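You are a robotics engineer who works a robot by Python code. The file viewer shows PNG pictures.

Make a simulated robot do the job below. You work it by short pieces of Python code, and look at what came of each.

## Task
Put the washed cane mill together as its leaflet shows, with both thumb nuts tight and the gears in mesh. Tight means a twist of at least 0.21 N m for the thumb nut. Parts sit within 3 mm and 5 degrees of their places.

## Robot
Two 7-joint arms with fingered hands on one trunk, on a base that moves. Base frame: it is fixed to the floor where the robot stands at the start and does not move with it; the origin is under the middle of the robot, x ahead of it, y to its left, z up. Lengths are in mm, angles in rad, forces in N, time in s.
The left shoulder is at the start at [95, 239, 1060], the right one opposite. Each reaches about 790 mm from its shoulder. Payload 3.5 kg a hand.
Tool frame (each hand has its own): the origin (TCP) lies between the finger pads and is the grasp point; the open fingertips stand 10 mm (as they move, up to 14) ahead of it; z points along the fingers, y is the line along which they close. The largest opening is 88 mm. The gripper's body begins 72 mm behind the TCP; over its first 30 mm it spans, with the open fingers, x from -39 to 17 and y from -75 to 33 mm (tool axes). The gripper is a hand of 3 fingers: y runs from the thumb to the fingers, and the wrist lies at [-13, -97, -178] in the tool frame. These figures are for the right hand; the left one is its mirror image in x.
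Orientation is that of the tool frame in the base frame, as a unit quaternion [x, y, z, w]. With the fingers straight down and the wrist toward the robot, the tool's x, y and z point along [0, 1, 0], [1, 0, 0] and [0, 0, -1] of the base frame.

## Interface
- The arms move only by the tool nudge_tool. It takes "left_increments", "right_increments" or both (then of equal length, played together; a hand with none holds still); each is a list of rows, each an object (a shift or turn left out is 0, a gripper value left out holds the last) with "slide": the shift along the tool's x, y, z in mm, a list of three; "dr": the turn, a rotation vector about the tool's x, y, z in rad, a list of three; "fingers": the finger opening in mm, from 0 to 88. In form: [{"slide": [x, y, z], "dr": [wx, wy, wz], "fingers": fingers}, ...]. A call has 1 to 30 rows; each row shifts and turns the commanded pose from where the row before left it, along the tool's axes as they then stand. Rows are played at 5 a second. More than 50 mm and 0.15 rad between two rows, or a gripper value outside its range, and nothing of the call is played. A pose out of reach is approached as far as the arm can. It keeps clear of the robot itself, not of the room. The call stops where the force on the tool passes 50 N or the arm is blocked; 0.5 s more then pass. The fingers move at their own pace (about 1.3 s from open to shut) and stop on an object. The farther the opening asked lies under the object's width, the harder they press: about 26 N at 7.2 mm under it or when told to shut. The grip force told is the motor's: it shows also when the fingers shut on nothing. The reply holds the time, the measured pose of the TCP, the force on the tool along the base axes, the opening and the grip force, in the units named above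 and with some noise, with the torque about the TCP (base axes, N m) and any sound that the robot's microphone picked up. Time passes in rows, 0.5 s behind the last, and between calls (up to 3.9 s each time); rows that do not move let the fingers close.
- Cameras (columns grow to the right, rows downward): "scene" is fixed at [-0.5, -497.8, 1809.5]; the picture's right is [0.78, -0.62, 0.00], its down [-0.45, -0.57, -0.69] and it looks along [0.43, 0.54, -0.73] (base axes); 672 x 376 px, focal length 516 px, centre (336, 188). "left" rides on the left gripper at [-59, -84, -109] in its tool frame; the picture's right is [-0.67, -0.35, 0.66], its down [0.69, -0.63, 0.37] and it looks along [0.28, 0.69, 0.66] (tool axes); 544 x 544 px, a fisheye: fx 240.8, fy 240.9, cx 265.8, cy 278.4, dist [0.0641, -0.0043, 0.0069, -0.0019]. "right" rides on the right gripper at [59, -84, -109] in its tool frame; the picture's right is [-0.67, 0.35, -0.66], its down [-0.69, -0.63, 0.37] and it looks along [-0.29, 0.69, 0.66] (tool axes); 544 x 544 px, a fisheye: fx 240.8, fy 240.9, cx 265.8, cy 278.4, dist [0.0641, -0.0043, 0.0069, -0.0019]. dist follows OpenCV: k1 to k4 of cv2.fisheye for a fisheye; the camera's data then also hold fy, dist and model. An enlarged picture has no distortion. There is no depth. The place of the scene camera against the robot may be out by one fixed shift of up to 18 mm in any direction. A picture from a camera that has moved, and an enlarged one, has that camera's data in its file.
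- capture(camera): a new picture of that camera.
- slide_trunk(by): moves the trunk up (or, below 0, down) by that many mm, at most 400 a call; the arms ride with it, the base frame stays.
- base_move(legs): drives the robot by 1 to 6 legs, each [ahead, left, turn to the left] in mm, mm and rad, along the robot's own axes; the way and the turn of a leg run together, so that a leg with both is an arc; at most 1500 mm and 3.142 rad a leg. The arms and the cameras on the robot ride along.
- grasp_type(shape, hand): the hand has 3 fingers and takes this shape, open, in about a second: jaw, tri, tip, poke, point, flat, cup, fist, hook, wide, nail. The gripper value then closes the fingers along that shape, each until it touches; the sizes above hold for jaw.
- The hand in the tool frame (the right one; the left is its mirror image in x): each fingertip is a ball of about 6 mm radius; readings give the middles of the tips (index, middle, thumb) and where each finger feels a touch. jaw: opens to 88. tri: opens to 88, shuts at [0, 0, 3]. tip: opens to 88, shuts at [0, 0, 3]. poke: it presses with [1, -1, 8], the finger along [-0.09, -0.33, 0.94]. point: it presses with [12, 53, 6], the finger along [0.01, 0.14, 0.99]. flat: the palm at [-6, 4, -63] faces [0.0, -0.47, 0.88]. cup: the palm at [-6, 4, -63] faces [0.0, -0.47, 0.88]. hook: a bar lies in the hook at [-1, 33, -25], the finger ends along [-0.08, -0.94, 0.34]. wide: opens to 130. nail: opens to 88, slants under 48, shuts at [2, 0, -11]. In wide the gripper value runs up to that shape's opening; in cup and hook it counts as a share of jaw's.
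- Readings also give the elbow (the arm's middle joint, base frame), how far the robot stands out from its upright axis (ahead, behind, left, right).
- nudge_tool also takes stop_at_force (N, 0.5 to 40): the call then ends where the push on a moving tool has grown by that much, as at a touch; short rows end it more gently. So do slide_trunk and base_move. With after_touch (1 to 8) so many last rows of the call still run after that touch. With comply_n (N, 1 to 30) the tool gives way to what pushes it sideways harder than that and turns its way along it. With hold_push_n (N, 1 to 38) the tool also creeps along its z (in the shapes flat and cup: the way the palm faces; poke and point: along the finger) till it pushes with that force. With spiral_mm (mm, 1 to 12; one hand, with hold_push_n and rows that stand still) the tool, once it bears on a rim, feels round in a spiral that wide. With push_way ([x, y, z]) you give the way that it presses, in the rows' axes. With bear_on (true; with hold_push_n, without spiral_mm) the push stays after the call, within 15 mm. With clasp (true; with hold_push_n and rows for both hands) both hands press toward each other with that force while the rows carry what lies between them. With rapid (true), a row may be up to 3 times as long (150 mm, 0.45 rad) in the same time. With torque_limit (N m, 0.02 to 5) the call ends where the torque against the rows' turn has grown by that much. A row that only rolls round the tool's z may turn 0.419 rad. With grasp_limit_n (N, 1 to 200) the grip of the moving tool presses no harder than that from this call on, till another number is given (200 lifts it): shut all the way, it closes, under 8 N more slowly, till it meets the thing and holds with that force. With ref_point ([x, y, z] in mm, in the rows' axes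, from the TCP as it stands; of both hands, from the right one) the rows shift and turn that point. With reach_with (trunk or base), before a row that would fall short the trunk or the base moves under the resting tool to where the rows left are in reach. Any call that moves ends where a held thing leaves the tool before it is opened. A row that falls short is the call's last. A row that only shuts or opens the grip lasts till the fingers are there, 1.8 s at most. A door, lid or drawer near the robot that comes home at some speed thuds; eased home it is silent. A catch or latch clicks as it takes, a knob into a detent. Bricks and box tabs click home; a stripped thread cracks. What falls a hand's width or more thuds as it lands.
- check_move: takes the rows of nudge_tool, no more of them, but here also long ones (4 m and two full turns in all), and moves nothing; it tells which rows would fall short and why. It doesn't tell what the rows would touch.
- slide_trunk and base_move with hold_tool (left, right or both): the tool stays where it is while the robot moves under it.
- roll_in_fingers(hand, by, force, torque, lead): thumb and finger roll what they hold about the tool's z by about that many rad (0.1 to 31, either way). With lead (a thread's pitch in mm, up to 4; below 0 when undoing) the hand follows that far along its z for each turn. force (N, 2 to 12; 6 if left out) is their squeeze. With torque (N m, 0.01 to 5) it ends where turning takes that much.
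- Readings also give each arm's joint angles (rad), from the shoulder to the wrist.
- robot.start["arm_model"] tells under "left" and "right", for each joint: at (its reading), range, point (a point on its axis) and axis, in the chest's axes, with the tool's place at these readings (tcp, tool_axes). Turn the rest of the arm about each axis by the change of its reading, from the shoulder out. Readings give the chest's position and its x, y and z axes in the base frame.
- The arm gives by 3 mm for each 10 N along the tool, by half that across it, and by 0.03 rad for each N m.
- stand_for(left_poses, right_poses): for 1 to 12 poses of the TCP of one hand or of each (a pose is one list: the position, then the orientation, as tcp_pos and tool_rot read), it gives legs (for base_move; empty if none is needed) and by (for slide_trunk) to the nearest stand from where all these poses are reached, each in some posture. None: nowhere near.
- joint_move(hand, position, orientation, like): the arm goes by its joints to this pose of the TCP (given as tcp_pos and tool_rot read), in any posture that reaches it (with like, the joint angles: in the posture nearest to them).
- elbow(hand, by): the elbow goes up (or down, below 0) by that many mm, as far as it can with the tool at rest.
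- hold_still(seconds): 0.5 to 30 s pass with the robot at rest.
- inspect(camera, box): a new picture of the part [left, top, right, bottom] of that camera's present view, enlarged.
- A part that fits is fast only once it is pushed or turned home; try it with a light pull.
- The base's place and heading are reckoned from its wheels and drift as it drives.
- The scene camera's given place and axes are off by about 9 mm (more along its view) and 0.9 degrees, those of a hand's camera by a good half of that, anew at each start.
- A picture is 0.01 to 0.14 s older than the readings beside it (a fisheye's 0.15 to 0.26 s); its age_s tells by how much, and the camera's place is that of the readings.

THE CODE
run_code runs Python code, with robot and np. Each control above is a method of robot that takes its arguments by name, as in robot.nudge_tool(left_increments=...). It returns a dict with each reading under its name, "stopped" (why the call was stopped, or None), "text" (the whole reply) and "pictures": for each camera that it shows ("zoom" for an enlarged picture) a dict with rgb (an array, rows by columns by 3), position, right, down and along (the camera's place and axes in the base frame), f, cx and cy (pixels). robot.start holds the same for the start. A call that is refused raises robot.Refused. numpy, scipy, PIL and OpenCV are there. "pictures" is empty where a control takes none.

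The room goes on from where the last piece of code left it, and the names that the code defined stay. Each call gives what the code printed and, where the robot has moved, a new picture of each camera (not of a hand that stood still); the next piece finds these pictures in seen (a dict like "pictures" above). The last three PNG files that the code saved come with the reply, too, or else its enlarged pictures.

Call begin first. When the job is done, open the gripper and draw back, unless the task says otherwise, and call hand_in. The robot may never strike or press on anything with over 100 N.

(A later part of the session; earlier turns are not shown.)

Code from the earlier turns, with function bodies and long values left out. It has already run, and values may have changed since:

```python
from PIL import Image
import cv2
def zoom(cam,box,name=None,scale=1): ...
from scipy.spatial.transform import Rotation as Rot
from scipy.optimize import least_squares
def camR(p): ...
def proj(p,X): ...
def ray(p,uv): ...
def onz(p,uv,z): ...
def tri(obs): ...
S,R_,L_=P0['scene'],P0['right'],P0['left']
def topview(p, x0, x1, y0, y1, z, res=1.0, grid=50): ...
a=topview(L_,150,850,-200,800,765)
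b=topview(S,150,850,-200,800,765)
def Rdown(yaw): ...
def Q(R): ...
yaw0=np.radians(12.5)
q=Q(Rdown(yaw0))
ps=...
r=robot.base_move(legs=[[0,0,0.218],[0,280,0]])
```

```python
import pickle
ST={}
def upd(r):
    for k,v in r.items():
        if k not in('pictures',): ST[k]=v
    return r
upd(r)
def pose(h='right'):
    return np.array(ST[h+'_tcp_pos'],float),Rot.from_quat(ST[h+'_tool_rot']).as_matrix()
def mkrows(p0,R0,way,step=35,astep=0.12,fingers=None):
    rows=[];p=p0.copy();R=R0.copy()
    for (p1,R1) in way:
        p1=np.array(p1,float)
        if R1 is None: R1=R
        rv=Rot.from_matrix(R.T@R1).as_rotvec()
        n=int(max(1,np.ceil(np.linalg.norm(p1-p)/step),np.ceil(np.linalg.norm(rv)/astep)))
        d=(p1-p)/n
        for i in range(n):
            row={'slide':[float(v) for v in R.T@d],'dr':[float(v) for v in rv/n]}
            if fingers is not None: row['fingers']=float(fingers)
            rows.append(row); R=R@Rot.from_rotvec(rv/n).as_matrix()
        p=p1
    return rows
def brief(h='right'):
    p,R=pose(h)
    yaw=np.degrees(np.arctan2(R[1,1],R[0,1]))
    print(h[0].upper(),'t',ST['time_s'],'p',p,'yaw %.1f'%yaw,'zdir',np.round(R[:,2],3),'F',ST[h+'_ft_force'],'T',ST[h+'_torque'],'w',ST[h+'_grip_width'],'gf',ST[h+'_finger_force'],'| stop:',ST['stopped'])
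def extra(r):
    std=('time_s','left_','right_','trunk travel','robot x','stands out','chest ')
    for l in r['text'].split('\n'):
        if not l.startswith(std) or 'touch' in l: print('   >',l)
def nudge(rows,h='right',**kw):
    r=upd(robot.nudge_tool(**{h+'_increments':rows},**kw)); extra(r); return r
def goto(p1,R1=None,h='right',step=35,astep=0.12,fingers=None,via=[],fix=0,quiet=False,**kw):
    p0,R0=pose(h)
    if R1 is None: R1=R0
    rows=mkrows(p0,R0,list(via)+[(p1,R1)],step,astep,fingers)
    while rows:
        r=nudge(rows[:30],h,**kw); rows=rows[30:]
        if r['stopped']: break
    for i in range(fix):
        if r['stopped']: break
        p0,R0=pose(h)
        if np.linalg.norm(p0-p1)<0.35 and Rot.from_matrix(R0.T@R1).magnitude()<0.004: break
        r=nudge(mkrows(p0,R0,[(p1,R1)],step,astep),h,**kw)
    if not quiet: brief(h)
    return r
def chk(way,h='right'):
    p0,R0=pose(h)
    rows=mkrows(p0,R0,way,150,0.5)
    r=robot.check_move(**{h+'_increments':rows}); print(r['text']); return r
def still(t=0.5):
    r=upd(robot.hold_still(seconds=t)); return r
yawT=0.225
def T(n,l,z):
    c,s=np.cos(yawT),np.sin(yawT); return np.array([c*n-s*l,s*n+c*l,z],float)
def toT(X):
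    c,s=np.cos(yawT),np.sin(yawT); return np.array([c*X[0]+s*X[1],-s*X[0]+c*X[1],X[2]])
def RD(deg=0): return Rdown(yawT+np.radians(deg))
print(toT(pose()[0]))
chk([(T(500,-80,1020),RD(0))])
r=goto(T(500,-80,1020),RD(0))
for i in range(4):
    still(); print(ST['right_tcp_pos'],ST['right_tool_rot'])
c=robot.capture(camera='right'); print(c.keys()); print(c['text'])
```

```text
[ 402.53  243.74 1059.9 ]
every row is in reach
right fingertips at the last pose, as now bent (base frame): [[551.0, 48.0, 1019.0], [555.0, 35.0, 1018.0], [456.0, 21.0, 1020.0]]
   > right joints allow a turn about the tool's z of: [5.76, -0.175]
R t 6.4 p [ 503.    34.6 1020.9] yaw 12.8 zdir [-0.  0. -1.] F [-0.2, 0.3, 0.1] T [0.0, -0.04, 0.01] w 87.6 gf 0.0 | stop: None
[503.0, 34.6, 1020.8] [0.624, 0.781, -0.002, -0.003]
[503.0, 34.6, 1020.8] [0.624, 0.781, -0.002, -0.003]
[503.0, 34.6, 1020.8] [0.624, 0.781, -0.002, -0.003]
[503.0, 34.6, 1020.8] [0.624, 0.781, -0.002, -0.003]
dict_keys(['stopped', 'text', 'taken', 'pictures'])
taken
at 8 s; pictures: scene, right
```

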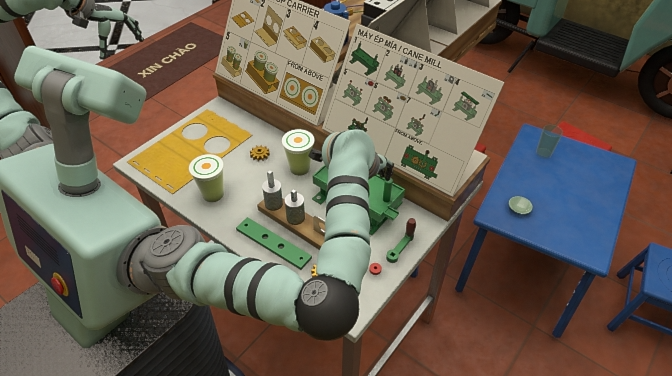

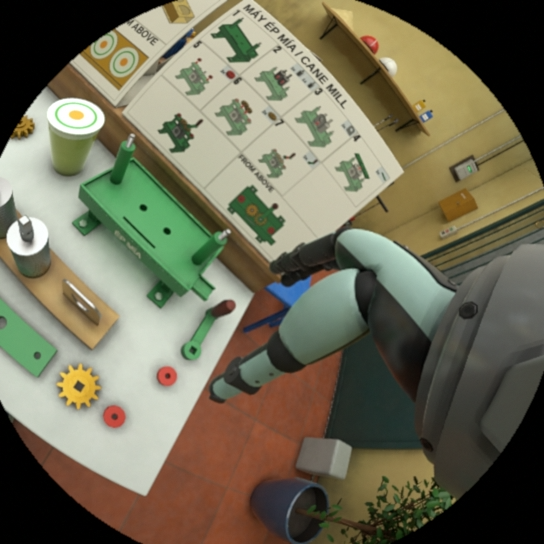

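```python
CAL={'right':np.zeros(6),'left':np.zeros(6),'scene':np.zeros(6)}
def corr(p,cam=None,cal=None):
    cam=cam or p['cam']; c=CAL[cam] if cal is None else cal
    q=dict(p); base=p.get('raw') or {k:np.array(p[k],float) for k in('position','right','down','along')}
    R=camR(base); R2=R@Rot.from_rotvec(c[3:]).as_matrix()
    q['raw']=base; q['cam']=cam
    q['position']=base['position']+R@c[:3]; q['right'],q['down'],q['along']=R2[:,0],R2[:,1],R2[:,2]
    return q
CUR={}
def cap(cam='right'):
    p=corr(robot.capture(camera=cam)['pictures'][cam],cam)
    if cam!='scene': p['tool']=pose(cam)
    CUR[cam]=p; return p
def look(cam,X,size,full=None):
    p=full or CUR[cam]; X=np.array(X,float)
    d=X-p['position']; d/=np.linalg.norm(d)
    a=np.cross(d,[0.3,0.2,0.9]); a/=np.linalg.norm(a); b=np.cross(d,a)
    pts=[X+size/2*(np.cos(t)*a+np.sin(t)*b) for t in np.linspace(0,2*np.pi,16,endpoint=False)]
    uv=proj(p,pts); H,W=p['rgb'].shape[:2]
    box=[max(0,uv[:,0].min()),max(0,uv[:,1].min()),min(W,uv[:,0].max()),min(H,uv[:,1].max())]
    box=[int(np.floor(box[0])),int(np.floor(box[1])),int(np.ceil(box[2])),int(np.ceil(box[3]))]
    z=corr(robot.inspect(camera=cam,box=box)['pictures']['zoom'],cam)
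    if 'tool' in p: z['tool']=p['tool']
    return z
def plane_view(p,O,U,V,half,res,off=0.5):
    # image col -> U, row -> V (3D unit vectors), centred on O
    if np.isscalar(half): half=(half,half)
    nu=int(round(half[0]/res)); nv=int(round(half[1]/res))
    uu,vv=np.meshgrid(np.arange(-nu,nu+1)*res,np.arange(-nv,nv+1)*res)
    X=np.array(O)[None]+uu.ravel()[:,None]*np.array(U)[None]+vv.ravel()[:,None]*np.array(V)[None]
    m=proj(p,X).reshape(uu.shape+(2,)).astype(np.float32)
    return np.ascontiguousarray(cv2.remap(p['rgb'],m[...,0]-off,m[...,1]-off,cv2.INTER_CUBIC))
def top(p,X,half,res): # table frame: up = +n, left = +l
    return plane_view(p,X,T(0,-1,0),T(-1,0,0),half,res)
def tile(ims,cols=4,labels=None,name='a.png'):
    h=max(i.shape[0] for i in ims); w=max(i.shape[1] for i in ims)
    rows=(len(ims)+cols-1)//cols; out=np.zeros((rows*h,cols*w,3),np.uint8)
    for k,i in enumerate(ims):
        i=np.ascontiguousarray(i.copy())
        if labels: cv2.putText(i,str(labels[k]),(3,14),0,0.45,(255,0,255),1)
        out[k//cols*h:k//cols*h+i.shape[0],k%cols*w:k%cols*w+i.shape[1]]=i
    Image.fromarray(out).save(name)
p=cap('right')
tp,tR=pose()
print(tR.T@(p['position']-tp),(tR.T@camR(p)).T)
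z=look('right',[500,150,780],500)
Image.fromarray(top(p,T(520,80,775),(330,220),0.6)).save('b.png')
F={'nutA':((115,416),778),'nutB':((167,375),778),'barR':((37,355),775),'holeL':((143.5,208),825),'holeR':((167,231),825),'studR':((228,231),918),'studL':((132,137),918),'cup1':((76,115),875),'gear1':((79,385),780),'crank':((190,350),782)}
F={k:onz(p,uv,z) for k,(uv,z) in F.items()}
ims=[]
for k,X in F.items():
    z=look('right',X,50); ims.append(top(z,X,25,0.17)); print(k,toT(X),z['f'])
tile(ims,4,list(F))
```

```text
[  58.09  -85.58 -110.39] [[-0.67  0.35 -0.66]
 [-0.68 -0.63  0.37]
 [-0.28  0.7   0.66]]
nutA [404.85 -81.08 778.  ] 1731.6
nutB [ 493.48 -109.73  778.  ] 2029.4
barR [402.67  43.3  775.  ] 1182.7
holeL [648.2   84.52 825.  ] 2029.4
holeR [649.13  32.25 825.  ] 2029.4
studR [647.24 -33.04 918.  ] 2029.4
studL [642.67 146.42 918.  ] 1824.8
cup1 [636.91 258.69 875.  ] 1365.7
gear1 [409.25 -21.08 780.  ] 1485.3
crank [ 545.48 -117.34  782.  ] 2029.4
at 8 s; pictures: b.png, a.png
```

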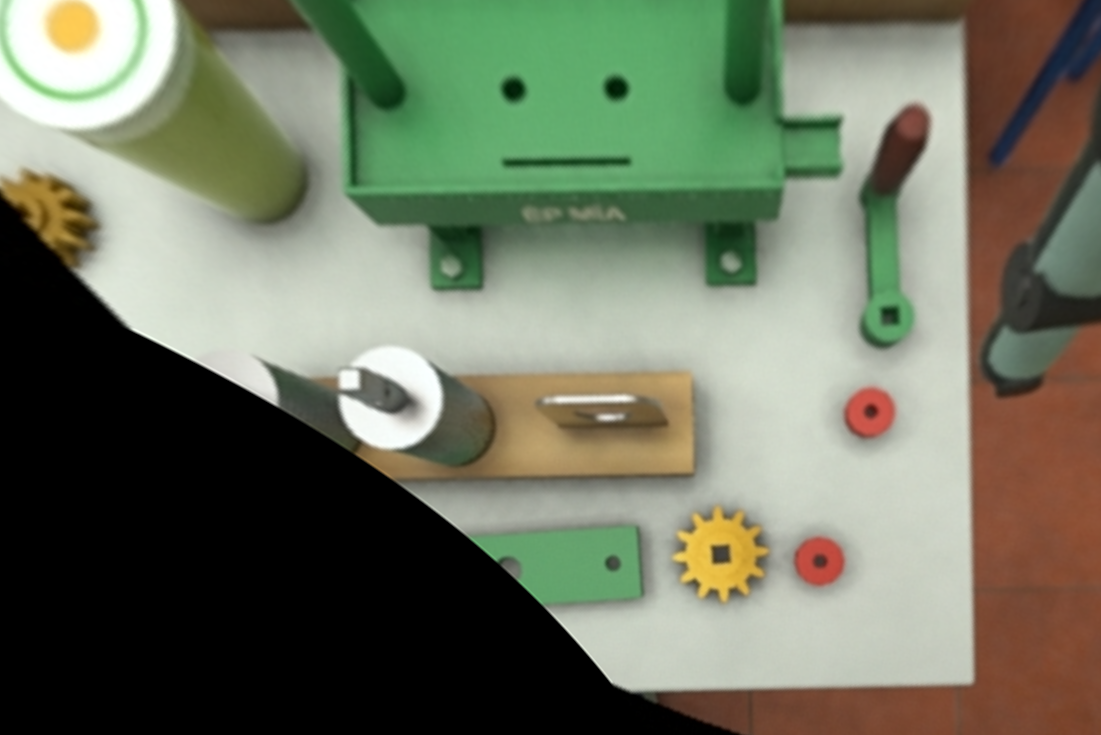

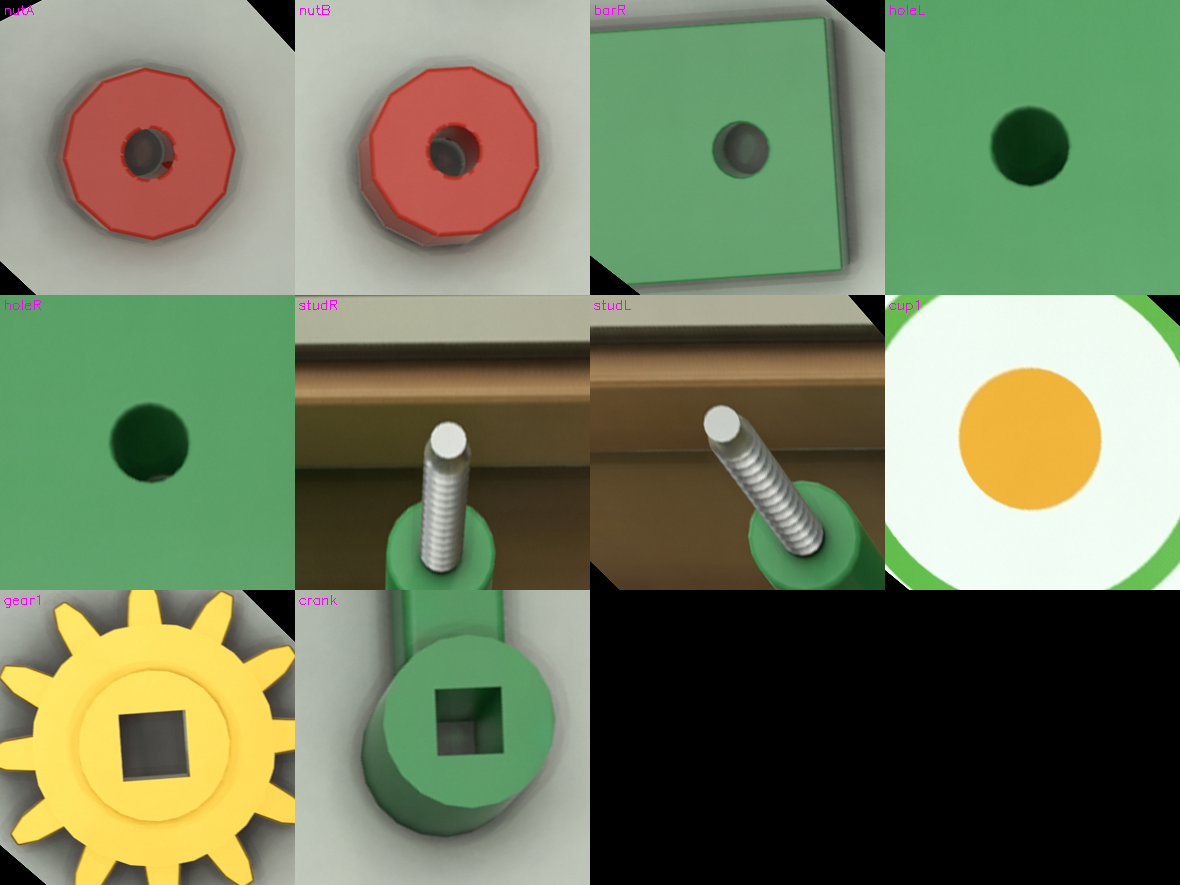

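```python
from scipy import ndimage as ndi
def fitcirc(P):
    A=np.c_[2*P,np.ones(len(P))]; s=np.linalg.lstsq(A,(P**2).sum(1),rcond=None)[0]
    return s[:2],np.sqrt(s[2]+s[:2]@s[:2])
def findcirc(z,X,r0,search=10,res=0.1,rtol=0.12,band=0.7):
    half=search+r0*1.3+1
    im=top(z,X,half,res); f=cv2.GaussianBlur(im.astype(np.float32),(0,0),1.5)
    valid=ndi.binary_erosion(im.sum(2)>0,iterations=6)
    gx=cv2.Sobel(f,cv2.CV_32F,1,0)/8; gy=cv2.Sobel(f,cv2.CV_32F,0,1)/8
    Jxx=(gx*gx).sum(2);Jyy=(gy*gy).sum(2);Jxy=(gx*gy).sum(2)
    m=np.sqrt(Jxx+Jyy); w=np.minimum(m,4)/4/(m*m+1e-6)*valid
    A=(Jxx-Jyy)*w;B=2*Jxy*w
    c0=(im.shape[0]-1)/2; best=(-1,)
    for r in r0*np.linspace(1-rtol,1+rtol,7)/res:
        n=int(r+5); yy,xx=np.mgrid[-n:n+1,-n:n+1]; rr=np.hypot(xx,yy); th=np.arctan2(yy,xx)
        k=np.exp(-(rr-r)**2/(2*1.5**2)); k/=k.sum()
        s=cv2.filter2D(A.astype(np.float32),-1,(k*np.cos(2*th)).astype(np.float32))+cv2.filter2D(B.astype(np.float32),-1,(k*np.sin(2*th)).astype(np.float32))
        Y,Xx=np.mgrid[:s.shape[0],:s.shape[1]]; s[np.hypot(Y-c0,Xx-c0)>search/res]=-1
        i=np.unravel_index(s.argmax(),s.shape)
        if s[i]>best[0]: best=(s[i],np.array([i[1],i[0]],float),r)
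    sc,c,r=best
    for it in range(2):
        th=np.linspace(0,2*np.pi,90,endpoint=False); rs=np.arange(r-band/res,r+band/res,0.25)
        xs=c[0]+np.cos(th)[:,None]*rs; ys=c[1]+np.sin(th)[:,None]*rs
        g=ndi.map_coordinates(m*valid,[ys,xs],order=3)
        j=g.argmax(1); P=np.c_[xs[np.arange(90),j],ys[np.arange(90),j]]
        ok=(j>0)&(j<len(rs)-1)
        if ok.sum()<20: return None
        P=P[ok]
        s=least_squares(lambda v:np.hypot(*(P-v[:2]).T)-v[2],[*c,r],loss='cauchy',f_scale=0.7)
        c=s.x[:2];r=s.x[2]
    inl=(np.abs(s.fun)<0.2/res).sum()/90
    Xc=np.array(X)+T(0,-1,0)*(c[0]-c0)*res+T(-1,0,0)*(c[1]-c0)*res
    vis=im.copy(); cv2.circle(vis,(int(c[0]*16),int(c[1]*16)),int(r*16),(255,0,255),1,cv2.LINE_AA,4)
    return dict(X=Xc,r=r*res,score=float(sc),inl=inl,vis=vis,uv=proj(z,Xc)[0],z=z)
def visible(cam,X,maxang=72):
    p=CUR[cam]; d=np.array(X)-p['position']; d/=np.linalg.norm(d)
    if d@p['along']<np.cos(np.radians(maxang)): return False
    uv=proj(p,X)[0]
    return 15<uv[0]<529 and 15<uv[1]<529
FT={'nutA':(F['nutA'],14.3),'nutB':(F['nutB'],14.3),'barR':(F['barR'],4.8),'holeL':(F['holeL'],6.7),'holeR':(F['holeR'],6.7),'studR':(F['studR'],3.0),'studL':(F['studL'],3.0),'cup1':(F['cup1'],12),'gear1':(F['gear1'],12.8),'crank':(F['crank'],14.5),
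 'barM1':(T(399,104,775),8),'barM2':(T(396,156,775),8),'barL':(T(393,219,775),4.8)}
OBS=[]
def survey(cam='right',keys=None,search=10,maxang=60):
    cap(cam); out={}
    for k in keys or FT:
        X,r0=FT[k]
        if not visible(cam,X,maxang): continue
        z=look(cam,X,2*(search+r0)+6)
        o=findcirc(z,X,r0,search)
        if o: o['k']=k; out[k]=o
    return out
def show(vs,name='a.png',sz=150,cols=9):
    ims=[];lab=[]
    for i,v in enumerate(vs):
        for k,o in v.items():
            ims.append(cv2.resize(o['vis'],(sz,sz),interpolation=cv2.INTER_AREA)); lab.append('%d %s %.2f'%(i,k,o['inl']))
    tile(ims,cols,lab,name)
V=[survey()]
goto(T(480,30,1040),RD(-25)); V.append(survey())
goto(T(400,-40,1000),RD(-10)); V.append(survey())
for v in V:
    for k,o in v.items(): print(k,toT(o['X']),'r %.2f sc %.2f inl %.2f'%(o['r'],o['score'],o['inl']))
    print()
show(V)
```

```text
> right joints allow a turn about the tool's z of: [5.585, -0.873]
R t 10.2 p [ 464.   136.8 1040. ] yaw -12.2 zdir [ 0.  0. -1.] F [1.1, -0.1, 0.6] T [-0.03, 0.0, 0.02] w 87.6 gf 0.2 | stop: None
   > right joints allow a turn about the tool's z of: [5.585, -0.524]
R t 12.0 p [ 397.1   49.  1000. ] yaw 3.0 zdir [ 0.01 -0.   -1.  ] F [-0.6, 0.2, 0.3] T [0.01, 0.01, 0.01] w 87.6 gf 0.1 | stop: None
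nutA [403.77 -81.25 778.  ] r 14.27 sc 0.95 inl 0.74
nutB [ 492.81 -111.77  778.  ] r 14.34 sc 0.95 inl 0.64
barR [402.27  42.69 775.  ] r 4.91 sc 0.98 inl 1.00
holeL [648.39  84.94 825.  ] r 6.68 sc 0.99 inl 1.00
holeR [649.05  31.89 825.  ] r 6.68 sc 0.99 inl 1.00
studR [647.62 -34.04 918.  ] r 3.05 sc 0.99 inl 1.00
studL [645.83 149.1  918.  ] r 3.07 sc 0.98 inl 1.00
cup1 [637.5  259.09 875.  ] r 12.05 sc 0.99 inl 1.00
gear1 [407.82 -22.25 780.  ] r 12.77 sc 0.89 inl 1.00
crank [ 548.23 -121.89  782.  ] r 14.58 sc 0.93 inl 0.92

nutA [405.82 -80.34 778.  ] r 14.26 sc 0.96 inl 0.73
nutB [ 495.34 -109.63  778.  ] r 12.99 sc 0.31 inl 0.36
barR [404.19  42.22 775.  ] r 4.85 sc 0.99 inl 1.00
holeL [647.73  80.26 825.  ] r 6.61 sc 0.99 inl 0.99
holeR [648.6   27.81 825.  ] r 6.60 sc 0.99 inl 1.00
studR [647.12 -35.85 918.  ] r 3.01 sc 0.99 inl 1.00
studL [644.3  144.43 918.  ] r 3.02 sc 0.98 inl 1.00
cup1 [636.89 256.6  875.  ] r 11.90 sc 0.99 inl 1.00
gear1 [409.74 -22.61 780.  ] r 12.72 sc 0.90 inl 1.00
crank [ 549.88 -120.73  782.  ] r 14.52 sc 0.96 inl 0.97
barM1 [399.9  104.97 775.  ] r 8.63 sc 0.97 inl 0.92
barM2 [396.48 156.08 775.  ] r 8.63 sc 0.98 inl 0.99

nutA [403.81 -81.72 778.  ] r 14.28 sc 0.95 inl 0.77
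nutB [ 492.9 -112.2  778. ] r 14.26 sc 0.96 inl 0.69
barR [403.09  41.46 775.  ] r 4.85 sc 0.98 inl 1.00
holeL [652.01  82.13 825.  ] r 6.65 sc 0.99 inl 0.97
holeR [652.61  29.19 825.  ] r 6.64 sc 0.99 inl 1.00
studR [650.16 -36.09 918.  ] r 3.02 sc 0.65 inl 0.89
studL [648.83 146.33 918.  ] r 3.06 sc 0.84 inl 0.92
cup1 [637.35 256.93 875.  ] r 12.04 sc 0.99 inl 1.00
gear1 [408.79 -23.38 780.  ] r 12.76 sc 0.90 inl 1.00
crank [ 547.95 -122.11  782.  ] r 14.56 sc 0.92 inl 0.92
barM1 [398.8  104.31 775.  ] r 8.67 sc 0.98 inl 0.94
barM2 [395.43 155.64 775.  ] r 8.63 sc 0.98 inl 0.99
at 12 s; pictures: scene, right, a.png
```

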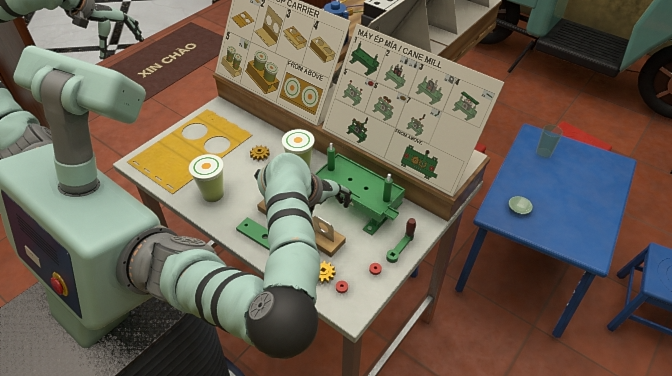

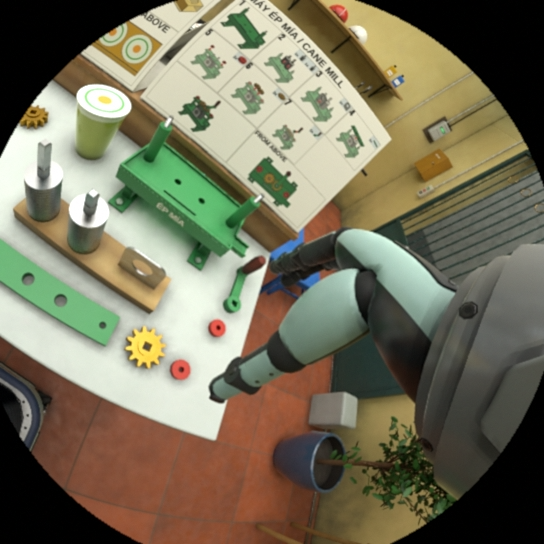

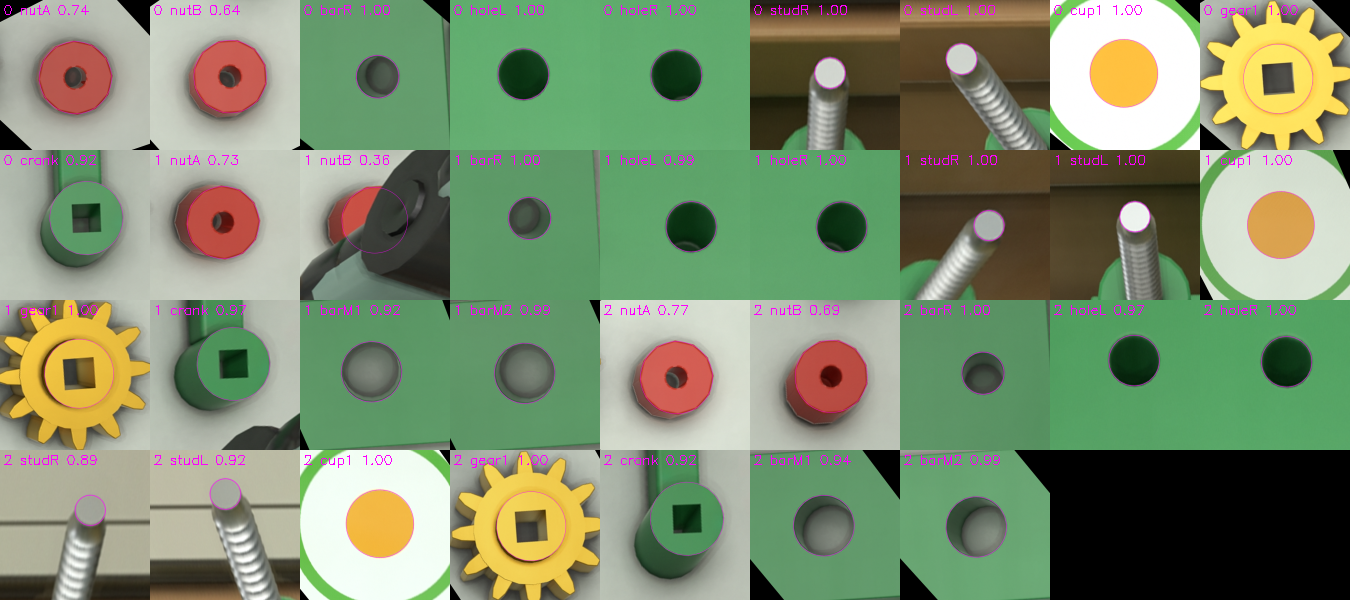

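```python
print(ST['right_joint angles'],ST['right_elbow'])
for d in (45,20,0,-30,-60,-90):
    print('--- yaw',d); chk([(T(560,50,1020),RD(d)),(T(648,58,960),RD(d))])
```

```text
[1.082, 2.149, -0.515, 2.515, -1.967, 1.306, -2.295] [135.6, -205.9, 1212.8]
--- yaw 45
right hand would fall short: row 2, 3 (row 2: joint 7 at its end (1 is at the shoulder); short by 67.0 mm and 0.349 rad; another posture of the arm reaches the last pose; with reach_with the robot looks for a place from which the rows are in reach)
right fingertips at the last pose, as now bent (base frame): [[641.0, 244.0, 957.0], [653.0, 237.0, 956.0], [592.0, 157.0, 958.0]]
--- yaw 20
every row is in reach
right fingertips at the last pose, as now bent (base frame): [[657.0, 230.0, 957.0], [666.0, 219.0, 956.0], [577.0, 172.0, 958.0]]
--- yaw 0
every row is in reach
right fingertips at the last pose, as now bent (base frame): [[666.0, 215.0, 957.0], [670.0, 202.0, 956.0], [570.0, 188.0, 958.0]]
--- yaw -30
every row is in reach
right fingertips at the last pose, as now bent (base frame): [[667.0, 190.0, 957.0], [664.0, 176.0, 956.0], [571.0, 214.0, 958.0]]
--- yaw -60
every row is in reach
right fingertips at the last pose, as now bent (base frame): [[656.0, 167.0, 957.0], [646.0, 157.0, 956.0], [585.0, 236.0, 958.0]]
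--- yaw -90
every row is in reach
right fingertips at the last pose, as now bent (base frame): [[635.0, 153.0, 957.0], [621.0, 149.0, 956.0], [608.0, 248.0, 958.0]]
at 12 s; pictures: scene
```

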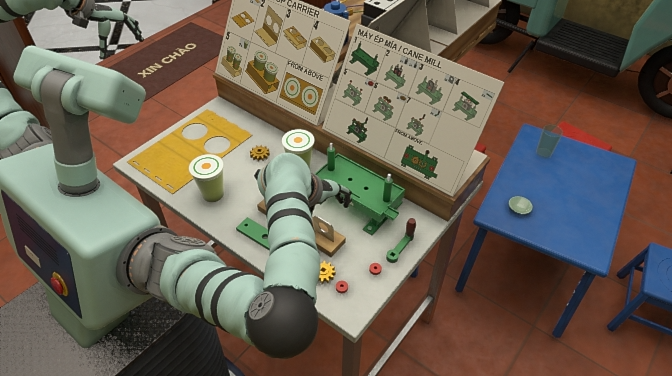

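```python
def RDt(deg,tx=0,ty=0): return RD(deg)@Rot.from_rotvec(np.radians([tx,ty,0])).as_matrix()
FT['barM1']=(T(399,104,775),8.6);FT['barM2']=(T(396,156,775),8.6)
for (n,l,zz,d,tx,ty) in [(540,-60,1000,0,0,0),(620,0,1000,0,0,0),(600,90,1010,10,0,0),(560,100,1020,-50,0,0),(520,40,1020,-85,0,0),(500,0,1020,-45,20,0),(460,60,1030,-10,25,-10),(520,150,1060,0,10,15)]:
    r=goto(T(n,l,zz),RDt(d,tx,ty)); 
    if r['stopped']: break
    V.append(survey()); print(ST['right_joint angles'])
show(V[3:],sz=120,cols=12)
```

```text
> right joints allow a turn about the tool's z of: [5.934, -0.175]
R t 13.5 p [ 539.2   62.2 1000.3] yaw 13.3 zdir [-0.01 -0.   -1.  ] F [-0.4, 0.4, -0.6] T [-0.01, 0.02, 0.01] w 87.6 gf 0.1 | stop: None
[1.169, 1.573, -0.555, 1.969, -2.258, 1.599, -2.868]
   > right joints allow a turn about the tool's z of: [2.269, -0.175]
R t 14.7 p [603.1 135.3 998.8] yaw 12.6 zdir [ 0.  0. -1.] F [-0.5, -0.5, 0.5] T [-0.01, 0.02, -0.01] w 87.6 gf 0.1 | stop: None
[1.539, 1.304, -0.922, 1.71, -2.374, 1.606, -2.824]
   > right joints allow a turn about the tool's z of: [2.443, -0.175]
R t 15.9 p [ 567.9  222.3 1012. ] yaw 22.4 zdir [ 0. -0. -1.] F [-0.4, -0.2, 0.4] T [0.03, 0.0, -0.04] w 87.6 gf 0.1 | stop: None
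[1.679, 1.173, -1.004, 1.763, -2.356, 1.632, -2.801]
   > right joints allow a turn about the tool's z of: [4.712, -1.396]
R t 18.2 p [ 522.8  221.5 1019.4] yaw -36.7 zdir [-0.    0.01 -1.  ] F [0.0, 0.2, 0.0] T [0.02, -0.01, 0.02] w 87.6 gf 0.0 | stop: None
[2.131, 1.019, -1.518, 1.777, -2.545, 2.248, -1.951]
   > right joints allow a turn about the tool's z of: [4.538, -1.92]
R t 19.9 p [ 500.3  155.2 1019.4] yaw -72.1 zdir [ 0.  0. -1.] F [0.3, -0.6, -0.5] T [0.04, 0.01, 0.02] w 87.6 gf 0.0 | stop: None
[2.337, 1.065, -1.827, 1.754, -2.346, 2.419, -1.59]
   > right joints allow a turn about the tool's z of: [1.92, -1.047]
R t 21.8 p [ 485.9  113.3 1020.9] yaw -32.6 zdir [-0.28  0.18 -0.94] F [0.3, 0.3, 0.5] T [0.0, -0.03, -0.02] w 87.6 gf 0.0 | stop: None
[2.208, 1.459, -1.634, 1.913, -2.073, 1.969, -2.128]
   > right joints allow a turn about the tool's z of: [1.92, -0.349]
R t 23.5 p [ 434.5  160.8 1028.9] yaw 0.6 zdir [-0.42 -0.19 -0.89] F [0.8, 0.0, -0.7] T [-0.01, 0.02, -0.01] w 87.6 gf 0.1 | stop: None
[2.281, 1.316, -1.628, 1.948, -1.969, 1.99, -2.628]
   > right joints allow a turn about the tool's z of: [2.443, -0.524]
R t 24.9 p [ 473.8  260.3 1062.3] yaw 14.3 zdir [-0.23  0.22 -0.95] F [-0.2, -0.2, 0.2] T [-0.01, 0.01, 0.01] w 87.6 gf 0.0 | stop: None
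[2.094, 1.288, -1.346, 1.915, -1.883, 1.504, -2.344]
at 25 s; pictures: scene, right, a.png
```

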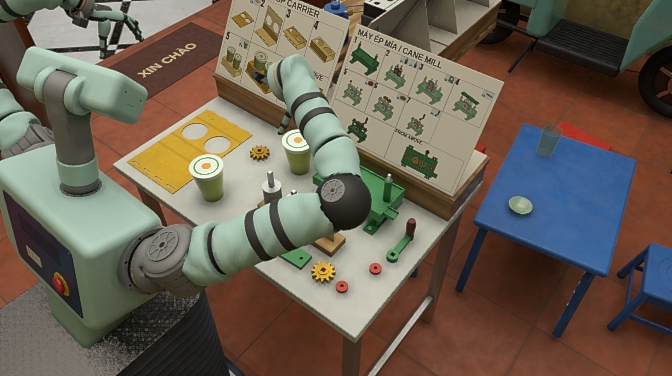

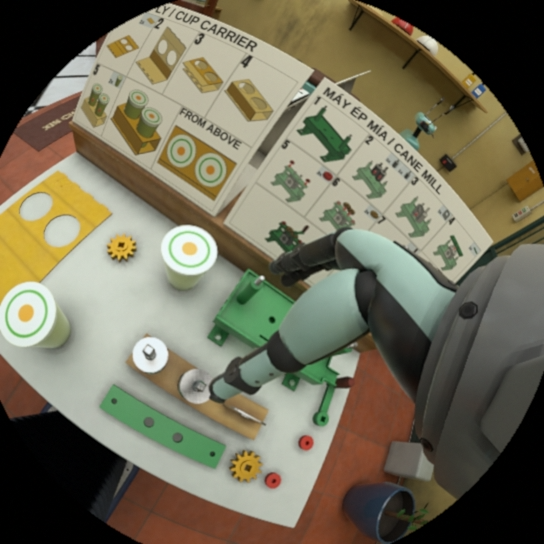

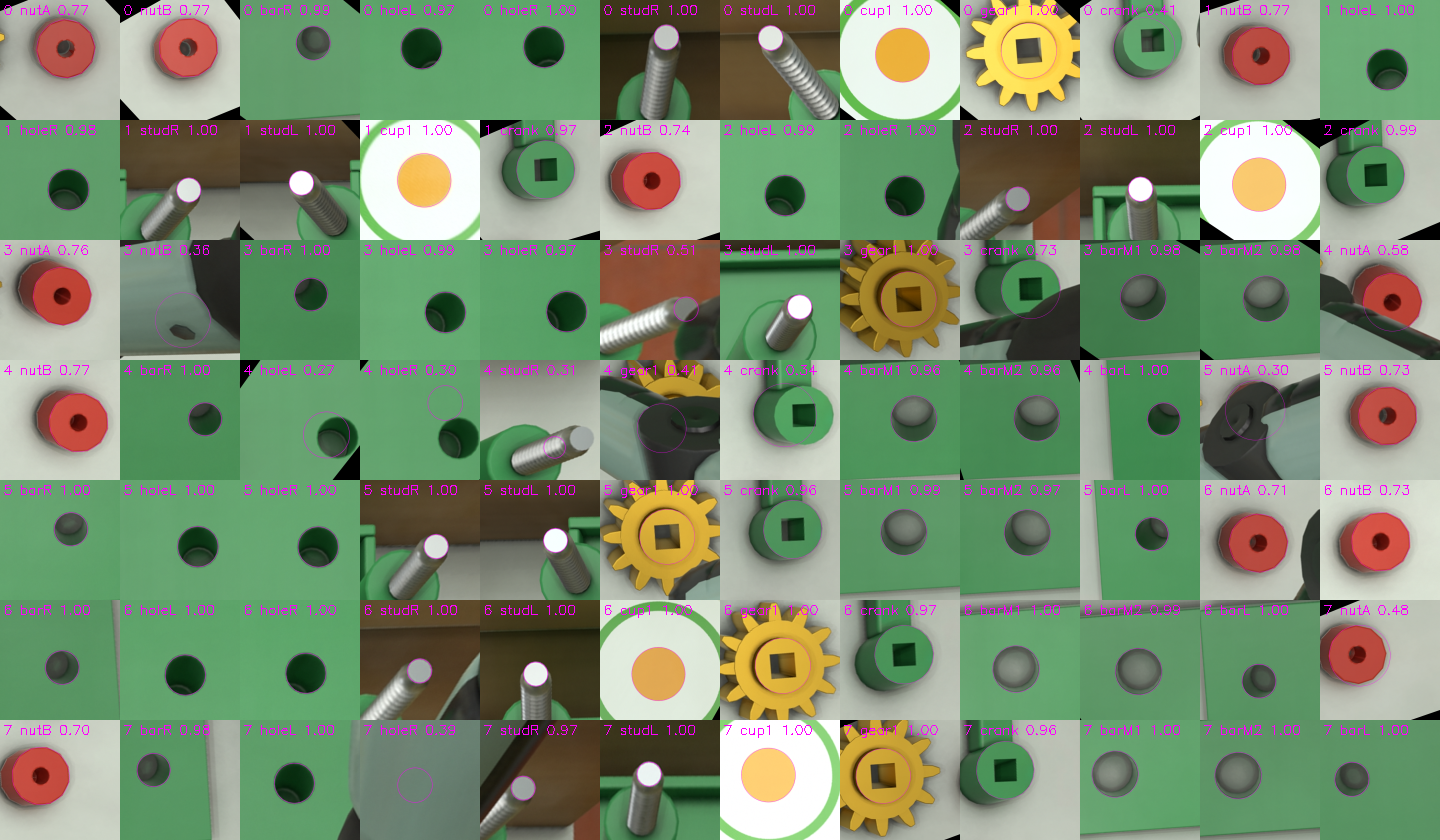

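```python
def good(o): return o['inl']>(0.62 if o['k'].startswith('nut') else 0.88)
def bundle(V,cam='right',sp=0.5,sr=0.002,perview=True,fixed={},verbose=True,fitcal=True):
    obs=[(i,k,o) for i,v in enumerate(V) for k,o in v.items() if good(o)]
    keys=sorted({k for _,k,_ in obs if k not in fixed and sum(1 for a in obs if a[1]==k)>1})
    obs=[a for a in obs if a[1] in keys or a[1] in fixed]
    raw=[o['z']['raw'] for _,_,o in obs]
    Rr=np.array([camR(b) for b in raw]); Pr=np.array([b['position'] for b in raw])
    dc=np.array([[(o['uv'][0]-o['z']['cx'])/o['z']['f'],(o['uv'][1]-o['z']['cy'])/o['z']['f'],1] for _,_,o in obs]); dc/=np.linalg.norm(dc,axis=1)[:,None]
    vi=np.array([a[0] for a in obs]); allk=keys+list(fixed); ki=np.array([allk.index(a[1]) for a in obs])
    X0=np.array([np.mean([o['X'] for _,k2,o in obs if k2==k],0) for k in keys]).reshape(-1,3)
    nv=len(V); nk=len(keys)
    def res(x,full=False):
        c=x[:6] if fitcal else CAL[cam]; X=np.r_[x[6:6+3*nk].reshape(-1,3),np.array(list(fixed.values())).reshape(-1,3)]
        e=x[6+3*nk:].reshape(-1,6) if perview else np.zeros((nv,6))
        Rv=Rot.from_rotvec(e[:,3:]).as_matrix()[vi]
        Rc=Rv@Rr@Rot.from_rotvec(c[3:]).as_matrix(); Pc=Pr+Rr@c[:3]+e[vi,:3]
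        d=np.einsum('nij,nj->ni',Rc,dc); w=X[ki]-Pc
        r=w-d*(w*d).sum(1)[:,None]
        if full: return r
        out=[r.ravel()/0.1,x[:3]/6,x[3:6]/0.01]
        if perview: out+=[e[:,:3].ravel()/sp,e[:,3:].ravel()/sr]
        return np.concatenate(out)
    x0=np.r_[CAL[cam],X0.ravel(),np.zeros(6*nv if perview else 0)]
    s=least_squares(res,x0,loss='soft_l1',f_scale=2,x_scale='jac')
    r=res(s.x,True); cov=np.linalg.pinv(s.jac.T@s.jac); sd=np.sqrt(np.diag(cov))
    pts={k:s.x[6+3*i:9+3*i] for i,k in enumerate(keys)}
    if verbose:
        print('rms',np.sqrt((r**2).sum(1).mean()).round(3),'cal',s.x[:3],np.degrees(s.x[3:6]),'sd',sd[:3],np.degrees(sd[3:6]))
        for i,k in enumerate(keys): print('  ',k,toT(pts[k]),sd[6+3*i:9+3*i])
        if perview:
            e=s.x[6+3*nk:].reshape(-1,6); print(np.c_[e[:,:3],e[:,3:]*1000])
    return s.x[:6],pts
c1,p1=bundle(V,perview=False)
c2,p2=bundle(V)
```

```text
rms 2.198 cal [ 1.31 -3.01 -6.24] [-0.88  0.11 -0.52] sd [0.27 0.2  0.2 ] [0.03 0.03 0.02]
   barL [384.8  222.14 771.11] [0.28 0.22 0.62]
   barM1 [393.41 104.93 775.99] [0.16 0.12 0.39]
   barM2 [389.81 156.97 774.88] [0.17 0.16 0.44]
   barR [397.49  41.27 776.86] [0.14 0.11 0.31]
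   crank [ 545.33 -126.45  779.82] [0.3  0.2  0.44]
   cup1 [635.73 259.95 872.57] [0.26 0.36 0.5 ]
   gear1 [402.94 -24.19 783.27] [0.17 0.12 0.37]
   holeL [638.49  80.79 833.47] [0.12 0.1  0.29]
   holeR [639.12  28.95 833.8 ] [0.12 0.09 0.28]
   nutA [398.01 -83.94 779.71] [0.19 0.15 0.37]
   nutB [ 488.46 -115.37  778.8 ] [0.18 0.15 0.3 ]
   studL [637.76 145.03 923.31] [0.15 0.13 0.31]
   studR [642.37 -34.84 922.34] [0.23 0.12 0.31]
rms 0.036 cal [ 2.3   0.91 -2.44] [-0.42 -0.2  -0.59] sd [1.04 0.65 0.97] [0.11 0.1  0.11]
   barL [385.02 216.75 775.35] [0.79 0.8  1.73]
   barM1 [393.26 101.99 775.26] [0.7  0.7  1.65]
   barM2 [389.59 153.45 775.37] [0.72 0.73 1.66]
   barR [397.85  38.73 775.4 ] [0.68 0.68 1.64]
   crank [ 546.28 -126.51  779.34] [0.72 0.73 1.65]
   cup1 [632.67 256.41 873.01] [0.73 0.78 1.59]
   gear1 [403.8  -26.35 781.35] [0.69 0.68 1.64]
   holeL [637.72  79.43 832.67] [0.59 0.63 1.58]
   holeR [638.92  27.95 832.67] [0.59 0.63 1.58]
   nutA [399.88 -86.19 776.39] [0.75 0.74 1.66]
   nutB [ 490.01 -116.39  776.45] [0.72 0.72 1.64]
   studL [636.24 142.82 922.13] [0.57 0.62 1.5 ]
   studR [640.55 -35.56 921.95] [0.56 0.61 1.49]
[[  0.7    0.4   -0.81  -0.36  -0.86   1.54]
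 [ -0.59  -0.66   0.28  -0.81  -2.81   0.9 ]
 [ -0.44   0.28   0.72  -0.8   -0.94   1.01]
 [ -2.63   0.23  -0.74   4.11   7.37  -7.35]
 [  0.63   0.98  -0.18  -0.3    3.88   0.74]
 [  0.25   0.09   0.06  -1.71  -1.35   1.12]
 [  0.77   0.06  -0.29  -1.08  -1.4   -1.16]
 [  0.11   0.35   0.43   1.22   0.46   8.27]
 [ -0.46  -0.36   0.98  -0.98   1.24   2.6 ]
 [  1.67  -2.61  -0.47   5.82  -3.65  -9.51]
 [ -0.87  -0.22   0.09 -13.3    1.72  -2.4 ]]
at 25 s; pictures: none, as the robot has not moved
```

```python
CAL['right']=c2
for k in p2: FT[k]=(p2[k],FT[k][1])
V2=[]
for (n,l,zz,d,tx,ty) in [(520,150,1060,0,10,15),(460,60,1030,-10,25,-10),(500,0,1020,-45,20,0),(520,40,1020,-85,0,0),(560,100,1020,-50,0,0),(600,90,1010,10,0,0),(620,0,1000,0,0,0),(540,-60,1000,0,0,0),(440,-60,980,-10,0,0),(480,30,1000,-25,0,0),(500,-80,1020,0,0,0)]:
    r=goto(T(n,l,zz),RDt(d,tx,ty),quiet=True)
    if r['stopped']: break
    a=np.array(ST['right_tcp_pos']); still(1.5); b=np.array(ST['right_tcp_pos'])
    print(a-T(n,l,zz),b-T(n,l,zz),ST['chest position'])
    V2.append(survey(search=7))
c1,p1=bundle(V2,perview=False)
c2,p2=bundle(V2)
```

```text
> right joints allow a turn about the tool's z of: [2.443, -0.524]
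[-0.03 -0.13 -1.9 ] [-0.03 -0.13 -1.9 ] [-15.3, 273.8, 1065.0]
   > right joints allow a turn about the tool's z of: [1.92, -0.349]
[-0.82 -1.22 -0.1 ] [-0.82 -0.92 -0.1 ] [-15.4, 273.8, 1065.0]
   > right joints allow a turn about the tool's z of: [1.92, -0.873]
[0.7  0.25 1.6 ] [0.6  0.45 1.7 ] [-15.3, 273.6, 1065.0]
   > right joints allow a turn about the tool's z of: [4.538, -1.92]
[ 1.13  3.29 -0.7 ] [ 1.13  3.19 -0.8 ] [-15.2, 274.1, 1065.0]
   > right joints allow a turn about the tool's z of: [4.712, -1.396]
[-1.77 -0.02  0.2 ] [-1.37  0.38  0.7 ] [-15.2, 274.2, 1065.0]
   > right joints allow a turn about the tool's z of: [2.618, -0.175]
[ 0.3 -2.8 -0.4] [ 0.2 -2.7 -0.4] [-15.2, 273.8, 1065.0]
   > right joints allow a turn about the tool's z of: [2.269, -0.175]
[1.63 1.07 0.  ] [ 1.63  1.37 -0.1 ] [-15.1, 273.6, 1065.0]
   > right joints allow a turn about the tool's z of: [5.934, -0.175]
[ 0.12 -2.19 -1.3 ] [-0.18 -1.79 -1.7 ] [-16.2, 272.1, 1064.8]
   > right joints allow a turn about the tool's z of: [6.109, -0.349]
[-4.4   0.52  1.9 ] [-4.6   0.42  1.7 ] [-16.6, 272.0, 1064.8]
   > right joints allow a turn about the tool's z of: [5.585, -0.873]
[ 2.79 -0.73  1.4 ] [ 2.39 -0.33  0.9 ] [-16.1, 272.9, 1066.8]
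   > right joints allow a turn about the tool's z of: [5.76, -0.175]
[0.55 2.33 0.5 ] [0.45 2.43 0.6 ] [-16.2, 272.4, 1066.8]
rms 0.807 cal [ 1.17  2.83 -4.07] [-0.39 -0.05 -0.32] sd [0.16 0.14 0.08] [0.02 0.02 0.01]
   barL [383.2  219.97 771.43] [0.17 0.11 0.53]
   barM1 [390.81 103.61 771.21] [0.13 0.11 0.52]
   barM2 [387.51 155.8  772.41] [0.14 0.08 0.49]
   barR [395.4   39.93 772.81] [0.09 0.08 0.26]
   crank [ 544.77 -128.08  775.88] [0.1  0.13 0.24]
   cup1 [633.57 258.62 871.68] [0.14 0.16 0.27]
   gear1 [401.07 -25.67 779.5 ] [0.08 0.12 0.3 ]
   holeL [637.91  79.77 830.65] [0.12 0.09 0.24]
   holeR [638.85  27.66 830.51] [0.15 0.09 0.26]
   nutA [396.94 -86.15 773.85] [0.1  0.17 0.33]
   nutB [ 487.93 -117.39  773.  ] [0.09 0.14 0.25]
   studL [636.06 143.7  921.66] [0.13 0.1  0.2 ]
   studR [639.62 -36.42 921.07] [0.19 0.11 0.23]
rms 0.029 cal [ 0.68  2.19 -3.39] [-0.37 -0.15 -0.56] sd [0.78 0.56 0.74] [0.09 0.08 0.1 ]
   barL [382.58 219.53 771.43] [0.81 0.73 1.48]
   barM1 [390.81 103.56 771.34] [0.69 0.63 1.39]
   barM2 [387.09 155.56 771.25] [0.74 0.66 1.43]
   barR [395.39  39.6  771.49] [0.67 0.62 1.39]
   crank [ 545.27 -127.59  775.53] [0.66 0.68 1.4 ]
   cup1 [632.81 259.41 870.37] [0.7  0.74 1.3 ]
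   gear1 [401.34 -26.2  777.49] [0.66 0.63 1.39]
   holeL [637.83  80.53 829.54] [0.56 0.56 1.3 ]
   holeR [639.02  28.46 829.53] [0.56 0.56 1.3 ]
   nutA [397.31 -86.7  772.44] [0.69 0.7  1.42]
   nutB [ 488.39 -117.29  772.55] [0.66 0.68 1.41]
   studL [636.32 144.61 919.95] [0.54 0.56 1.18]
   studR [640.49 -35.73 919.81] [0.52 0.53 1.18]
[[-0.82 -0.22 -0.59 -0.73 -0.04 -0.47]
 [ 0.11 -0.42  0.54 -0.63 -1.09 -0.34]
 [ 0.17 -0.5  -0.78  0.26  0.6   0.86]
 [-0.32  0.23 -0.01 -0.71  0.87 -1.41]
 [ 0.94  0.32  0.06  1.69 -0.92  0.67]
 [-0.06  0.57  0.84  0.61  0.41  0.06]
 [-0.23 -0.51 -0.   -0.04  0.48  0.76]
 [ 0.47 -0.06  0.28 -1.1  -0.63  0.14]
 [-0.21  0.66  0.62  0.42  0.4  -1.23]
 [ 0.13  0.1  -1.09  0.5  -0.05  0.67]
 [-0.08 -0.11 -0.12 -0.16  0.1   0.97]]
at 58 s; pictures: scene, right, 337_zoom.png, 338_zoom.png, 339_zoom.png
```

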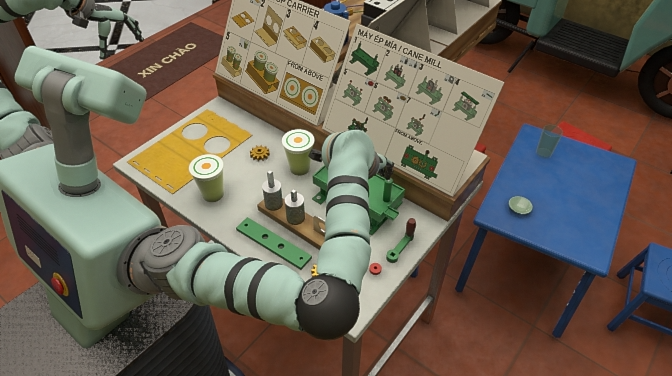

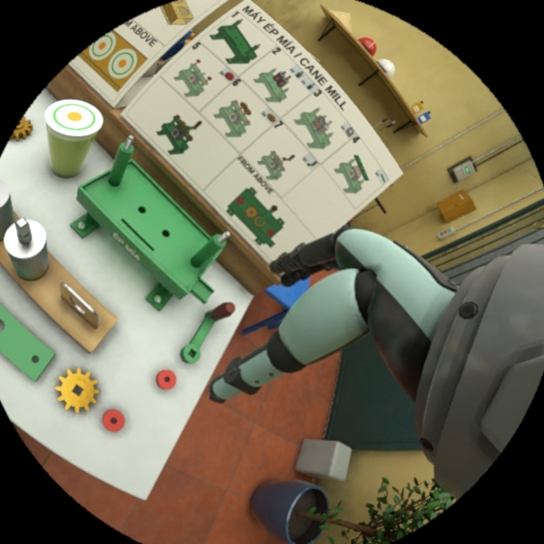

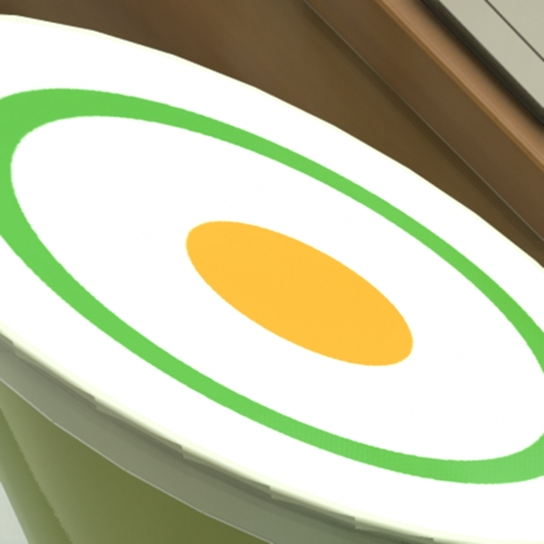

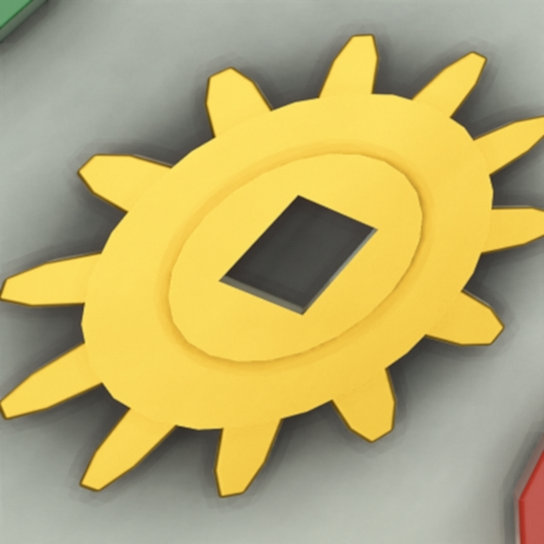

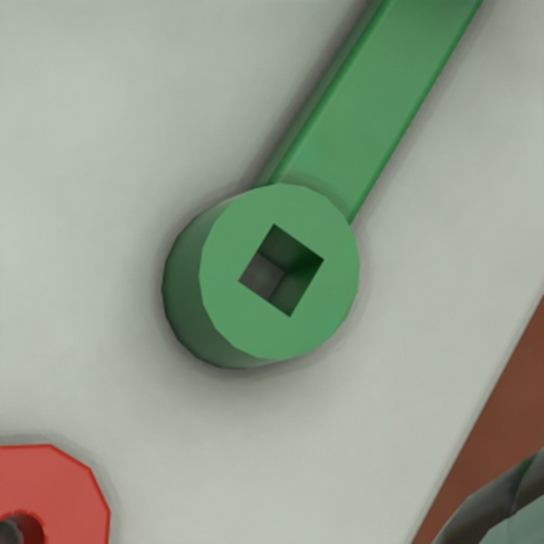

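```python
CAL['right']=c2
for k in p2: FT[k]=(p2[k],FT[k][1])
MC=(p2['studL']+p2['studR']+p2['holeL']+p2['holeR'])/4; d=p2['studL']-p2['studR']; yawM=np.arctan2(-d[0],d[1])
print(toT(MC),np.degrees(yawM-yawT))
def M(a,b,z):  # a: away from the robot, b: to the left
    c,s=np.cos(yawM),np.sin(yawM); return np.array([MC[0]+c*a-s*b,MC[1]+s*a+c*b,z])
def toM(X):
    c,s=np.cos(yawM),np.sin(yawM); x,y=X[0]-MC[0],X[1]-MC[1]; return np.array([c*x+s*y,-s*x+c*y,X[2]])
def RM(deg=0): return Rdown(yawM+np.radians(deg))
def gridview(p,O,U,V,half,res,lab=(0,0),sgn=(1,1),g=10):
    im=plane_view(p,O,U,V,half,res); H,W=im.shape[:2]; cx,cy=(W-1)/2,(H-1)/2
    if np.isscalar(half): half=(half,half)
    for v in np.arange(np.ceil((lab[0]-half[0])/g)*g,lab[0]+half[0],g):
        x=int(round(cx+sgn[0]*(v-lab[0])/res)); cv2.line(im,(x,H-8),(x,H),(0,0,255),1); cv2.putText(im,'%d'%v,(x-10,H-11),0,0.33,(0,0,255),1)
        for w in np.arange(np.ceil((lab[1]-half[1])/g)*g,lab[1]+half[1],g):
            y=int(round(cy+sgn[1]*(w-lab[1])/res)); cv2.circle(im,(x,y),1,(255,0,255),-1)
    for w in np.arange(np.ceil((lab[1]-half[1])/g)*g,lab[1]+half[1],g):
        y=int(round(cy+sgn[1]*(w-lab[1])/res)); cv2.line(im,(0,y),(8,y),(0,0,255),1); cv2.putText(im,'%d'%w,(10,y+4),0,0.33,(0,0,255),1)
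    return im
def topT(p,n,l,z,half,res,g=10): return gridview(p,T(n,l,z),T(0,-1,0),T(-1,0,0),half,res,(l,n),(-1,-1),g)
def frontT(p,n,l,z,half,res,g=10): return gridview(p,T(n,l,z),T(0,-1,0),[0,0,-1],half,res,(l,z),(-1,-1),g)
def sideT(p,n,l,z,half,res,g=10): return gridview(p,T(n,l,z),T(1,0,0),[0,0,-1],half,res,(n,z),(1,-1),g)
ua,ub=M(1,0,0)-M(0,0,0),M(0,1,0)-M(0,0,0)
def topM(p,a,b,z,half,res,g=10): return gridview(p,M(a,b,z),-ub,-ua,half,res,(b,a),(-1,-1),g)
def frontM(p,a,b,z,half,res,g=10): return gridview(p,M(a,b,z),-ub,[0,0,-1],half,res,(b,z),(-1,-1),g)
def sideM(p,a,b,z,half,res,g=10): return gridview(p,M(a,b,z),ua,[0,0,-1],half,res,(a,z),(1,-1),g)
def sv(im,name='a.png'): Image.fromarray(im).save(name)
cap()
zm=look('right',M(0,0,860),230)
sv(topM(zm,-10,0,829.5,(120,70),0.25),'a.png')
zs=look('right',M(0,-90,875),110)
goto(T(420,60,1000),RD(-10)); still(1); cap()
zA=look('right',T(478,180,830),190); zP=look('right',T(478,45,810),100)
Image.fromarray(zA['rgb']).resize((800,800)).save('b.png')
zs2=look('right',M(0,-90,875),110)
tile([frontM(zs,0,-90,875,(25,55),0.2),frontM(zs2,0,-90,875,(25,55),0.2),frontT(zP,478,45,805,(50,55),0.2)],3,name='c.png')
```

```text
[638.42  54.47 874.71] 1.3241822910967882
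   > right joints allow a turn about the tool's z of: [5.76, -0.698]
R t 59.2 p [394.4 150.6 999.6] yaw 3.1 zdir [-0. -0. -1.] F [0.3, -0.2, 0.4] T [-0.01, 0.01, -0.01] w 87.6 gf 0.1 | stop: None
at 60 s; pictures: scene, right, a.png, b.png, c.png
```

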